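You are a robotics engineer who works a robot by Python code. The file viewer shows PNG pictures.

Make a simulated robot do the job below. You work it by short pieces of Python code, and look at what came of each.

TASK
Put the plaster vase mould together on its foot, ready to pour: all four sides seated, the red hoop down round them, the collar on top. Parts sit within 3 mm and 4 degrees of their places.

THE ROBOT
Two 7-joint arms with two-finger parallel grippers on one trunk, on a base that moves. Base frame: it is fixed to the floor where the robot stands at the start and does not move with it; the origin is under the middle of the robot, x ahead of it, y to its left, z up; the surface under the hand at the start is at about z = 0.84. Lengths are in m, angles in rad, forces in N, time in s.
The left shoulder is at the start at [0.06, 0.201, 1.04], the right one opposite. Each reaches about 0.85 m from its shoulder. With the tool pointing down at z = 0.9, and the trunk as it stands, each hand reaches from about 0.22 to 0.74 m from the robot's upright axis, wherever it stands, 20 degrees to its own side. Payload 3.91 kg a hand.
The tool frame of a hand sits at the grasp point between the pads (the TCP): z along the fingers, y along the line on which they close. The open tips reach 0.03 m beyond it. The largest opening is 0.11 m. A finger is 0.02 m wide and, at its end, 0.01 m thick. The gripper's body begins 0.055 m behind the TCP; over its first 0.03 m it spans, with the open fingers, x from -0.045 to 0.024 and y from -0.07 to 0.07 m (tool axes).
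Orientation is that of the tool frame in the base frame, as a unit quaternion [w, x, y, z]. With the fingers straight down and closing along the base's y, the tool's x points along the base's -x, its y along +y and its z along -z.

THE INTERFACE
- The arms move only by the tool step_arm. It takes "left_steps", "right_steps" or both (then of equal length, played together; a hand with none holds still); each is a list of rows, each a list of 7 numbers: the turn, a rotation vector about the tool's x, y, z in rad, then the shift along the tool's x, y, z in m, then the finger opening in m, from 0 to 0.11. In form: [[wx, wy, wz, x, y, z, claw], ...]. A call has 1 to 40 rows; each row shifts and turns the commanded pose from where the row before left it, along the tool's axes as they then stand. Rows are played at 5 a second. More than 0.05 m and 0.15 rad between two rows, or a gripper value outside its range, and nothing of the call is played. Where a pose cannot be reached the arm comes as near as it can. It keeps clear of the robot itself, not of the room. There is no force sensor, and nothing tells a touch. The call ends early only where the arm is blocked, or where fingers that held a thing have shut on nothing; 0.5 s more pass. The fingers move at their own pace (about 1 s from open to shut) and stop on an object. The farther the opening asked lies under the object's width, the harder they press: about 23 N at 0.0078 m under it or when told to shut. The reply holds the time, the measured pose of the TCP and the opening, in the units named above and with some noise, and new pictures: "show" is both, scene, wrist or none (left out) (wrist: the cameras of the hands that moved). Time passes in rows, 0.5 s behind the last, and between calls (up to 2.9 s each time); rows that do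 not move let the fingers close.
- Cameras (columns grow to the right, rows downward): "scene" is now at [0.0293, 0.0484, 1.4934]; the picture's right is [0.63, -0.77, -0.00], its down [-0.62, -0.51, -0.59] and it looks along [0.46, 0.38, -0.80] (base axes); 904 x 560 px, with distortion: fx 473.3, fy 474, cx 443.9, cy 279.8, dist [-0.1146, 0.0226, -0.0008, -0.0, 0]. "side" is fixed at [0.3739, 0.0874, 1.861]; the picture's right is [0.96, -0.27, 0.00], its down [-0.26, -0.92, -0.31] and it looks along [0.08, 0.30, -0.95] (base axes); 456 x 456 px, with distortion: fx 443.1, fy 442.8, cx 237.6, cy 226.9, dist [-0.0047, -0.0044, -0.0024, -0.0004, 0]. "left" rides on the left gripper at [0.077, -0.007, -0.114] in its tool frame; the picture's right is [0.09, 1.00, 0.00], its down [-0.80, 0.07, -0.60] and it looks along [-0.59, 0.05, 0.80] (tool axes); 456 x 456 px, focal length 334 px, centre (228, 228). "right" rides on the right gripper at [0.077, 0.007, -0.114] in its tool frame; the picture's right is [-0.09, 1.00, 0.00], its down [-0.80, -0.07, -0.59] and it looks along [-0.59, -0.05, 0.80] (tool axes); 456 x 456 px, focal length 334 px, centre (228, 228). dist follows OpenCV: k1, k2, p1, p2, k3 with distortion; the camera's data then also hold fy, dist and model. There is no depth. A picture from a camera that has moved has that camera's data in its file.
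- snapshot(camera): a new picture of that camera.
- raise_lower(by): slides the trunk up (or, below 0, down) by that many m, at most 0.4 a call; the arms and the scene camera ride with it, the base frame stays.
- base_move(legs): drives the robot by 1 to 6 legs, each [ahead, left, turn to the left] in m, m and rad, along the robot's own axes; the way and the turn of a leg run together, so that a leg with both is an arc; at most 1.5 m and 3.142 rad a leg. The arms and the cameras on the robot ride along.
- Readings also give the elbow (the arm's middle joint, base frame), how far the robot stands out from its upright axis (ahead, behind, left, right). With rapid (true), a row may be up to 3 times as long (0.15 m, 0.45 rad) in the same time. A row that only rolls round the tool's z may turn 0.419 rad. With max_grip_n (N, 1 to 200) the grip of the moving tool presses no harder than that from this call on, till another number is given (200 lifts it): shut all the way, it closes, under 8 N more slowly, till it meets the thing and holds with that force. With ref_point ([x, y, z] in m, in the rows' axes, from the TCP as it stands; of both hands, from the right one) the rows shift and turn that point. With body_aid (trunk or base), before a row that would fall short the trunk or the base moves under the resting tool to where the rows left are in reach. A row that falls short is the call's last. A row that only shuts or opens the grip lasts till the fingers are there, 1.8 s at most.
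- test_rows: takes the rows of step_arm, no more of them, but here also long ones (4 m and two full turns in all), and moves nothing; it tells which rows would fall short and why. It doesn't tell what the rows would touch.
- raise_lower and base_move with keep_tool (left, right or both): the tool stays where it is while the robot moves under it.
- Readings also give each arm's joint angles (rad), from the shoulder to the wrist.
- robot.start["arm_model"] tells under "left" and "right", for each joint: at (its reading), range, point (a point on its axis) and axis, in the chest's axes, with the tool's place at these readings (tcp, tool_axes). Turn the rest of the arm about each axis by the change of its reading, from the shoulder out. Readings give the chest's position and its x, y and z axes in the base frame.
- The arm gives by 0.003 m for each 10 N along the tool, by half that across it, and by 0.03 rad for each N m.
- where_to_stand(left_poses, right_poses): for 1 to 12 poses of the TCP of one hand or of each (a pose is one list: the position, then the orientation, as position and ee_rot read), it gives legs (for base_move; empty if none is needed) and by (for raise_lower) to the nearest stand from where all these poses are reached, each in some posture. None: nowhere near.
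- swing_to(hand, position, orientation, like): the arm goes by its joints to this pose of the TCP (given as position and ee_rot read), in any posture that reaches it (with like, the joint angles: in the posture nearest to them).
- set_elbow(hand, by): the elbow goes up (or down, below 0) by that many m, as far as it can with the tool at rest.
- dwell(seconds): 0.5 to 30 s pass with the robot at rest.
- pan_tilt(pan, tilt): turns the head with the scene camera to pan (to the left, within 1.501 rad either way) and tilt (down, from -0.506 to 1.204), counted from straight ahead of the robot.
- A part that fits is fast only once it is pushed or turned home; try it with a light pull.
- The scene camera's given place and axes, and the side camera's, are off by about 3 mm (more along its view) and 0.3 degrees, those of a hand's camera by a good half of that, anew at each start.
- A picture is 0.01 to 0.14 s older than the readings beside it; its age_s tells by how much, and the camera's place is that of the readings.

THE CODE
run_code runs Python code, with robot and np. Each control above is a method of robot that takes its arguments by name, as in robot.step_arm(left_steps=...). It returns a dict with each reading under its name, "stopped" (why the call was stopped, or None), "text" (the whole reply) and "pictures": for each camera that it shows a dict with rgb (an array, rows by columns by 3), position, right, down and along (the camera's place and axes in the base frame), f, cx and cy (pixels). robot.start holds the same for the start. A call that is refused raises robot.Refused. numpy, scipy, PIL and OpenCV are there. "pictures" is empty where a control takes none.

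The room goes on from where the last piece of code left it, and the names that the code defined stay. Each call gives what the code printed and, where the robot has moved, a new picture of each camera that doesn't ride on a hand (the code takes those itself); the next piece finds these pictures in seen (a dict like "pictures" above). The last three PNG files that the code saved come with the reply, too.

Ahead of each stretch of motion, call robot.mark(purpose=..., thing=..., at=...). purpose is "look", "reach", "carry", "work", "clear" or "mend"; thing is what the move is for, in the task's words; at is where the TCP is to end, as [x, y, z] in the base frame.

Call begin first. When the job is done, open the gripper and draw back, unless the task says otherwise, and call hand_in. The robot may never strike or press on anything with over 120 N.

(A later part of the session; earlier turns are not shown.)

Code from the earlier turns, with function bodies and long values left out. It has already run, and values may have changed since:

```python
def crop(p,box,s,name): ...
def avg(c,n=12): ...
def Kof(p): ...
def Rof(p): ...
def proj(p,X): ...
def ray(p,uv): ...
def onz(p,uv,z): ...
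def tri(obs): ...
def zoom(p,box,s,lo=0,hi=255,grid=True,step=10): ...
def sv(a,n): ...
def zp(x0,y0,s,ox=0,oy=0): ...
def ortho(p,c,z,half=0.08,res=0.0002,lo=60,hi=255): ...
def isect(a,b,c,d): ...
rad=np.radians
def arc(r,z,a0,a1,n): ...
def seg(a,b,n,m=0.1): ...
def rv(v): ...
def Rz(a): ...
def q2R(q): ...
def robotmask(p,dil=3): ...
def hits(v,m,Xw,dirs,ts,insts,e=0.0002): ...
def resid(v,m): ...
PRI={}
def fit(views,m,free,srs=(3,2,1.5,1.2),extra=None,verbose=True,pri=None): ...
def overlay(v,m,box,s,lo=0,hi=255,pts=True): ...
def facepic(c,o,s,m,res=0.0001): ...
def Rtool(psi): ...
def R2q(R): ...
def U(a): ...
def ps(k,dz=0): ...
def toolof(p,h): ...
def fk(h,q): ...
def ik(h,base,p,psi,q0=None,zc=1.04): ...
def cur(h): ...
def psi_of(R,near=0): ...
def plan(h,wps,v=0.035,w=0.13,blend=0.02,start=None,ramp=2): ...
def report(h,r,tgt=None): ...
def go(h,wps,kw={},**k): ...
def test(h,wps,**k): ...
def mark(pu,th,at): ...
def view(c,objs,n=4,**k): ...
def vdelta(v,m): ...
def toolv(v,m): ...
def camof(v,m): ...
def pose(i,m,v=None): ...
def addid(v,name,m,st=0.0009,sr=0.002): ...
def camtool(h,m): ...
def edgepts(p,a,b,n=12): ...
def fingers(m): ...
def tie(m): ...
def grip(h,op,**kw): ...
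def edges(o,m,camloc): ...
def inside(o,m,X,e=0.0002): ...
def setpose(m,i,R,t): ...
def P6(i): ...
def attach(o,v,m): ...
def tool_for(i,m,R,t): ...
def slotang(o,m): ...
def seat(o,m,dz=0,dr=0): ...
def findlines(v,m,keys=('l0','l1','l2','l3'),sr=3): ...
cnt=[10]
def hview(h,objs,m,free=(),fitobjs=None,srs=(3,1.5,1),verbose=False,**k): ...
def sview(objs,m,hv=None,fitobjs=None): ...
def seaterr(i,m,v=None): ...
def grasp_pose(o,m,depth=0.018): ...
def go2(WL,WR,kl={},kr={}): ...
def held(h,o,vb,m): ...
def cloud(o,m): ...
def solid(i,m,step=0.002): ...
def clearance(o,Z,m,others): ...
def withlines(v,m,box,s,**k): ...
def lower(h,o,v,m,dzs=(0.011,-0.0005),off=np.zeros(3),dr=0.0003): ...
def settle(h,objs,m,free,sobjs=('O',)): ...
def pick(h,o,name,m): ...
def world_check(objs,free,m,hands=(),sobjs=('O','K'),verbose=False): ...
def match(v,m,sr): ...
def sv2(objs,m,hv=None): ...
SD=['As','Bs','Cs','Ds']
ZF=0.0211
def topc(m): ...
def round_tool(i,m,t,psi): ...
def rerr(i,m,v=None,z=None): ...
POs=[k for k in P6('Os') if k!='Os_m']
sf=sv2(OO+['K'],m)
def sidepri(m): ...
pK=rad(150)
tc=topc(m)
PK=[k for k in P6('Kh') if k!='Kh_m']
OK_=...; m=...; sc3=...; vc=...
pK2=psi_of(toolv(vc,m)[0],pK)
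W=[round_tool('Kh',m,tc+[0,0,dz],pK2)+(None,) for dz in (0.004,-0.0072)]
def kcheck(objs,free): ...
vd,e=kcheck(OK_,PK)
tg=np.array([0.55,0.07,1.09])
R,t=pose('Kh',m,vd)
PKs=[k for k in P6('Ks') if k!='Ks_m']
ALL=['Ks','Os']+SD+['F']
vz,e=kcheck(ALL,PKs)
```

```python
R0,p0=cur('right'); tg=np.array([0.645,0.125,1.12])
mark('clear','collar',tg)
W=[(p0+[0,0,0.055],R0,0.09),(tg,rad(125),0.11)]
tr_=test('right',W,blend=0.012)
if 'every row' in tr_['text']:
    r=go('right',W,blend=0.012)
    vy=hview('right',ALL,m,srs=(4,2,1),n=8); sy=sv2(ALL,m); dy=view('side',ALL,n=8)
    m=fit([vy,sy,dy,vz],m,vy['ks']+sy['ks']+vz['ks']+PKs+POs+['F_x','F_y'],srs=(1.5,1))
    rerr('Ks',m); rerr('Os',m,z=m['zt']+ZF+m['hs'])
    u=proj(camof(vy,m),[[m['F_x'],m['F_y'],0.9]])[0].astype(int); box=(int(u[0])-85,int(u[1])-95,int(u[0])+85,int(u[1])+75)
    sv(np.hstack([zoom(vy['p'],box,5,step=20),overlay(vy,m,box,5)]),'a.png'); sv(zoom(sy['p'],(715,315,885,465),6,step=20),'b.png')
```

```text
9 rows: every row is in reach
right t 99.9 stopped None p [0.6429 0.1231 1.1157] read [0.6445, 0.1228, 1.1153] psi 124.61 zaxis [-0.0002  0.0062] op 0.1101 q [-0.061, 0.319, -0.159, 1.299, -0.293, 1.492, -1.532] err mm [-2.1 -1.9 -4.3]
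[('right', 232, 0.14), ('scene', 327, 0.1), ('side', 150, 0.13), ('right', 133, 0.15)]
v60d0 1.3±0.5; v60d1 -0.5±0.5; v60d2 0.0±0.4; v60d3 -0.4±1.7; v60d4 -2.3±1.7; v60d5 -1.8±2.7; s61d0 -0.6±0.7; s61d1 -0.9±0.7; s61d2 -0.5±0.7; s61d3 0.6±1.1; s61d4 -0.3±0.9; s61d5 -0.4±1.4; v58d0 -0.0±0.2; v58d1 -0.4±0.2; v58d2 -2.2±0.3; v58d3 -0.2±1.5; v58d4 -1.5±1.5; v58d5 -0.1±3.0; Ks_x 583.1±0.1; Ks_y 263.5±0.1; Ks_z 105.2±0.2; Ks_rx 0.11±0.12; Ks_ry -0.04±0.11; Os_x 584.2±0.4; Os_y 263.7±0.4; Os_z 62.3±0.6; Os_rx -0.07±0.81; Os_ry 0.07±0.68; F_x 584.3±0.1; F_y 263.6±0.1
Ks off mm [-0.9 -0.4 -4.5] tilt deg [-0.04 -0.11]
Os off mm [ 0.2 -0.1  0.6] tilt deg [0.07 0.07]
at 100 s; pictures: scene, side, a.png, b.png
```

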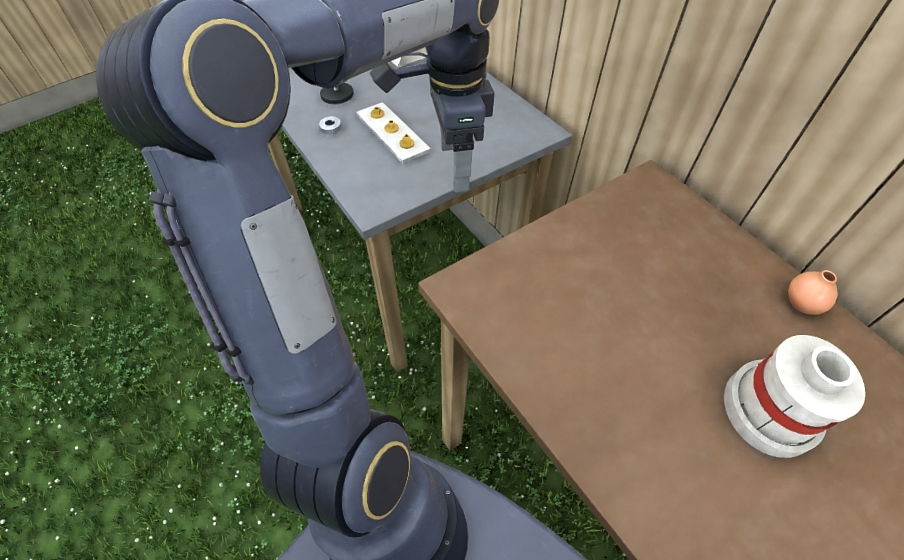

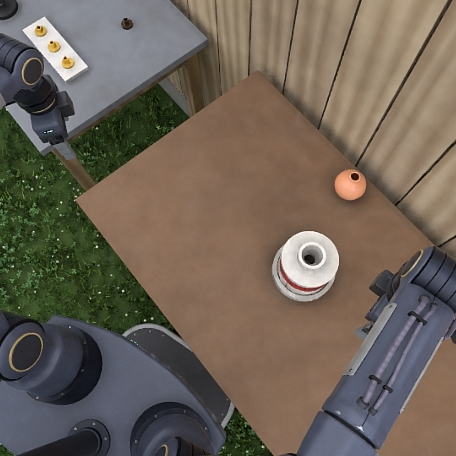

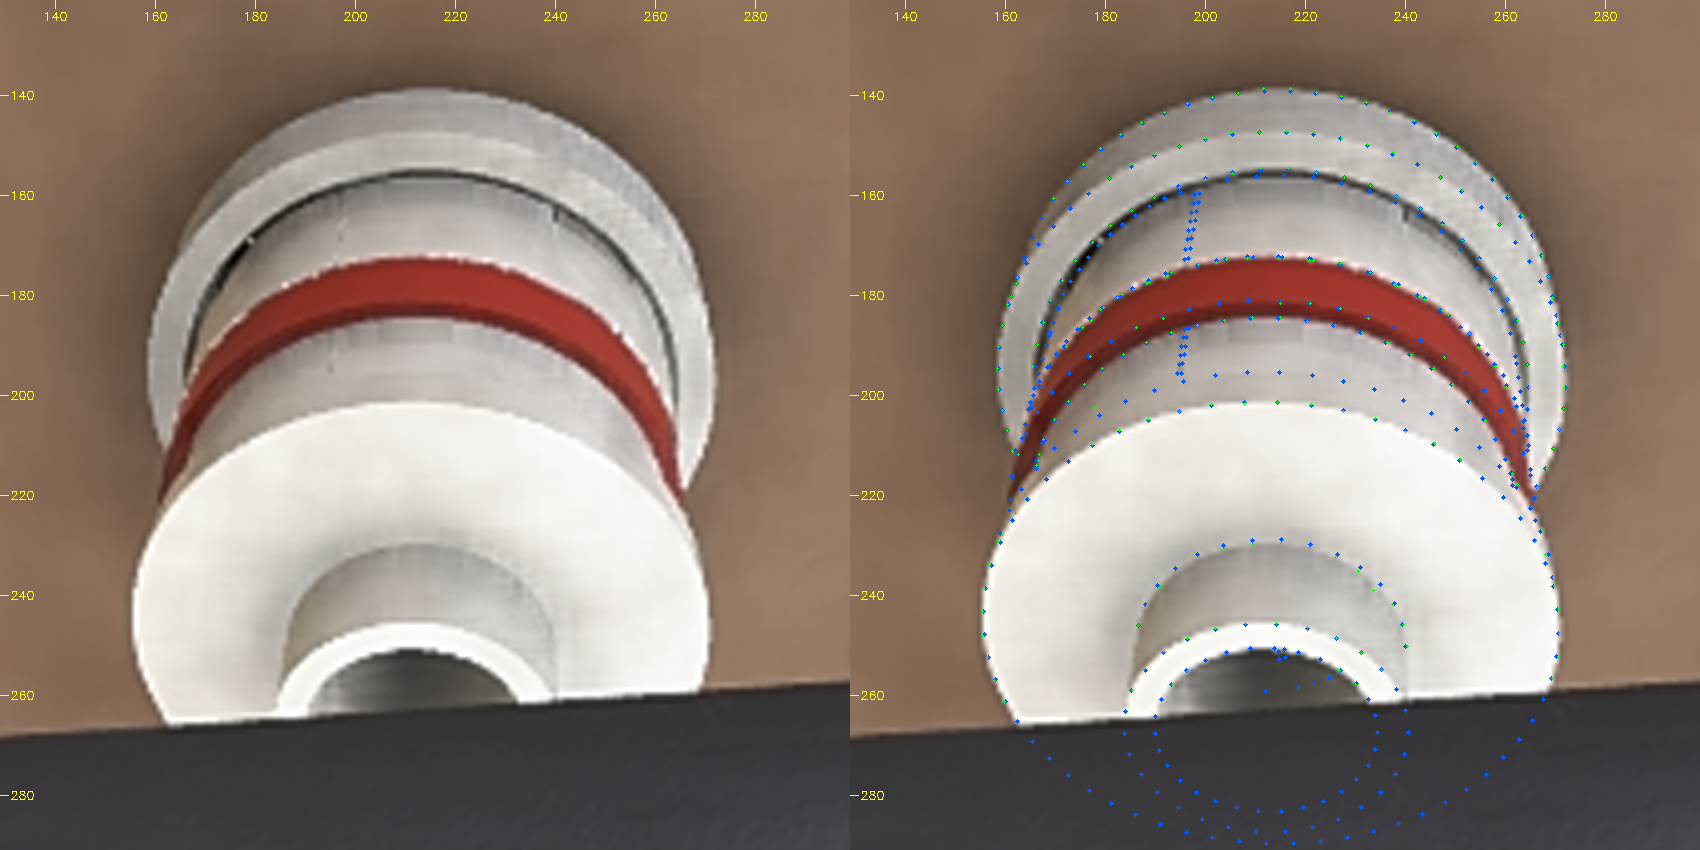

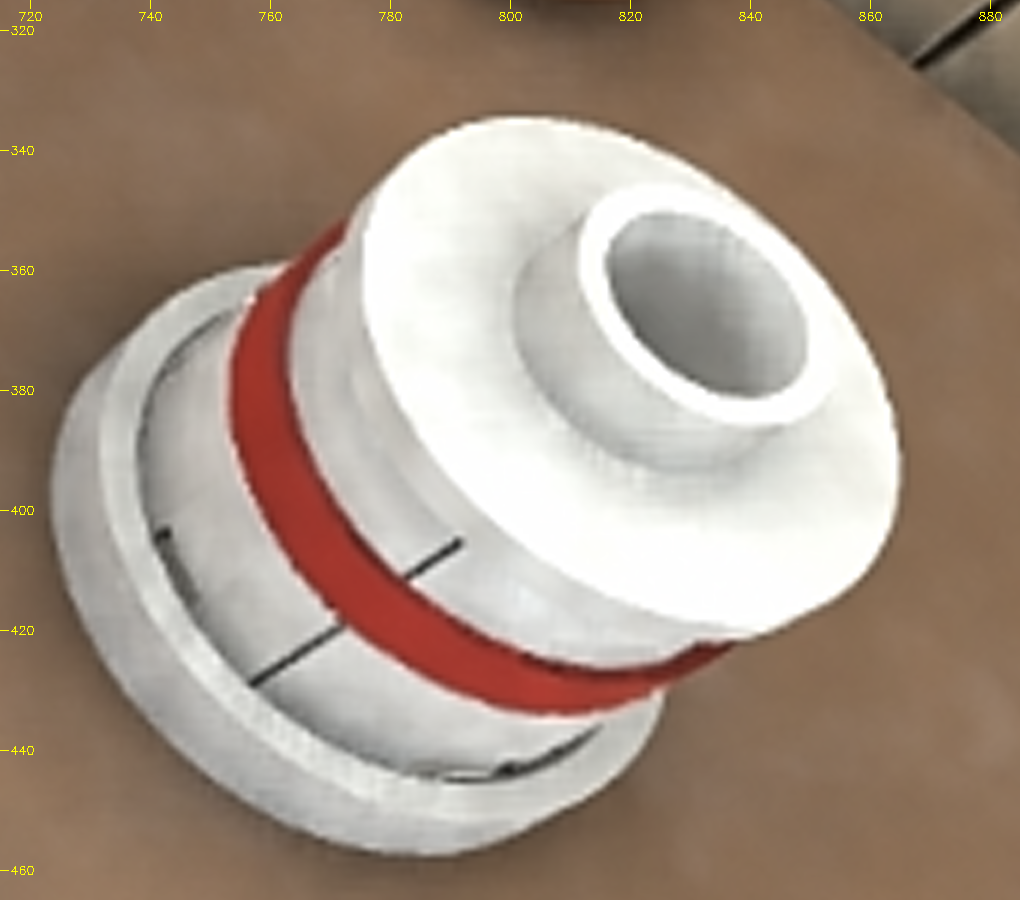

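Request:
hand_in()

```text
Handed in.
```

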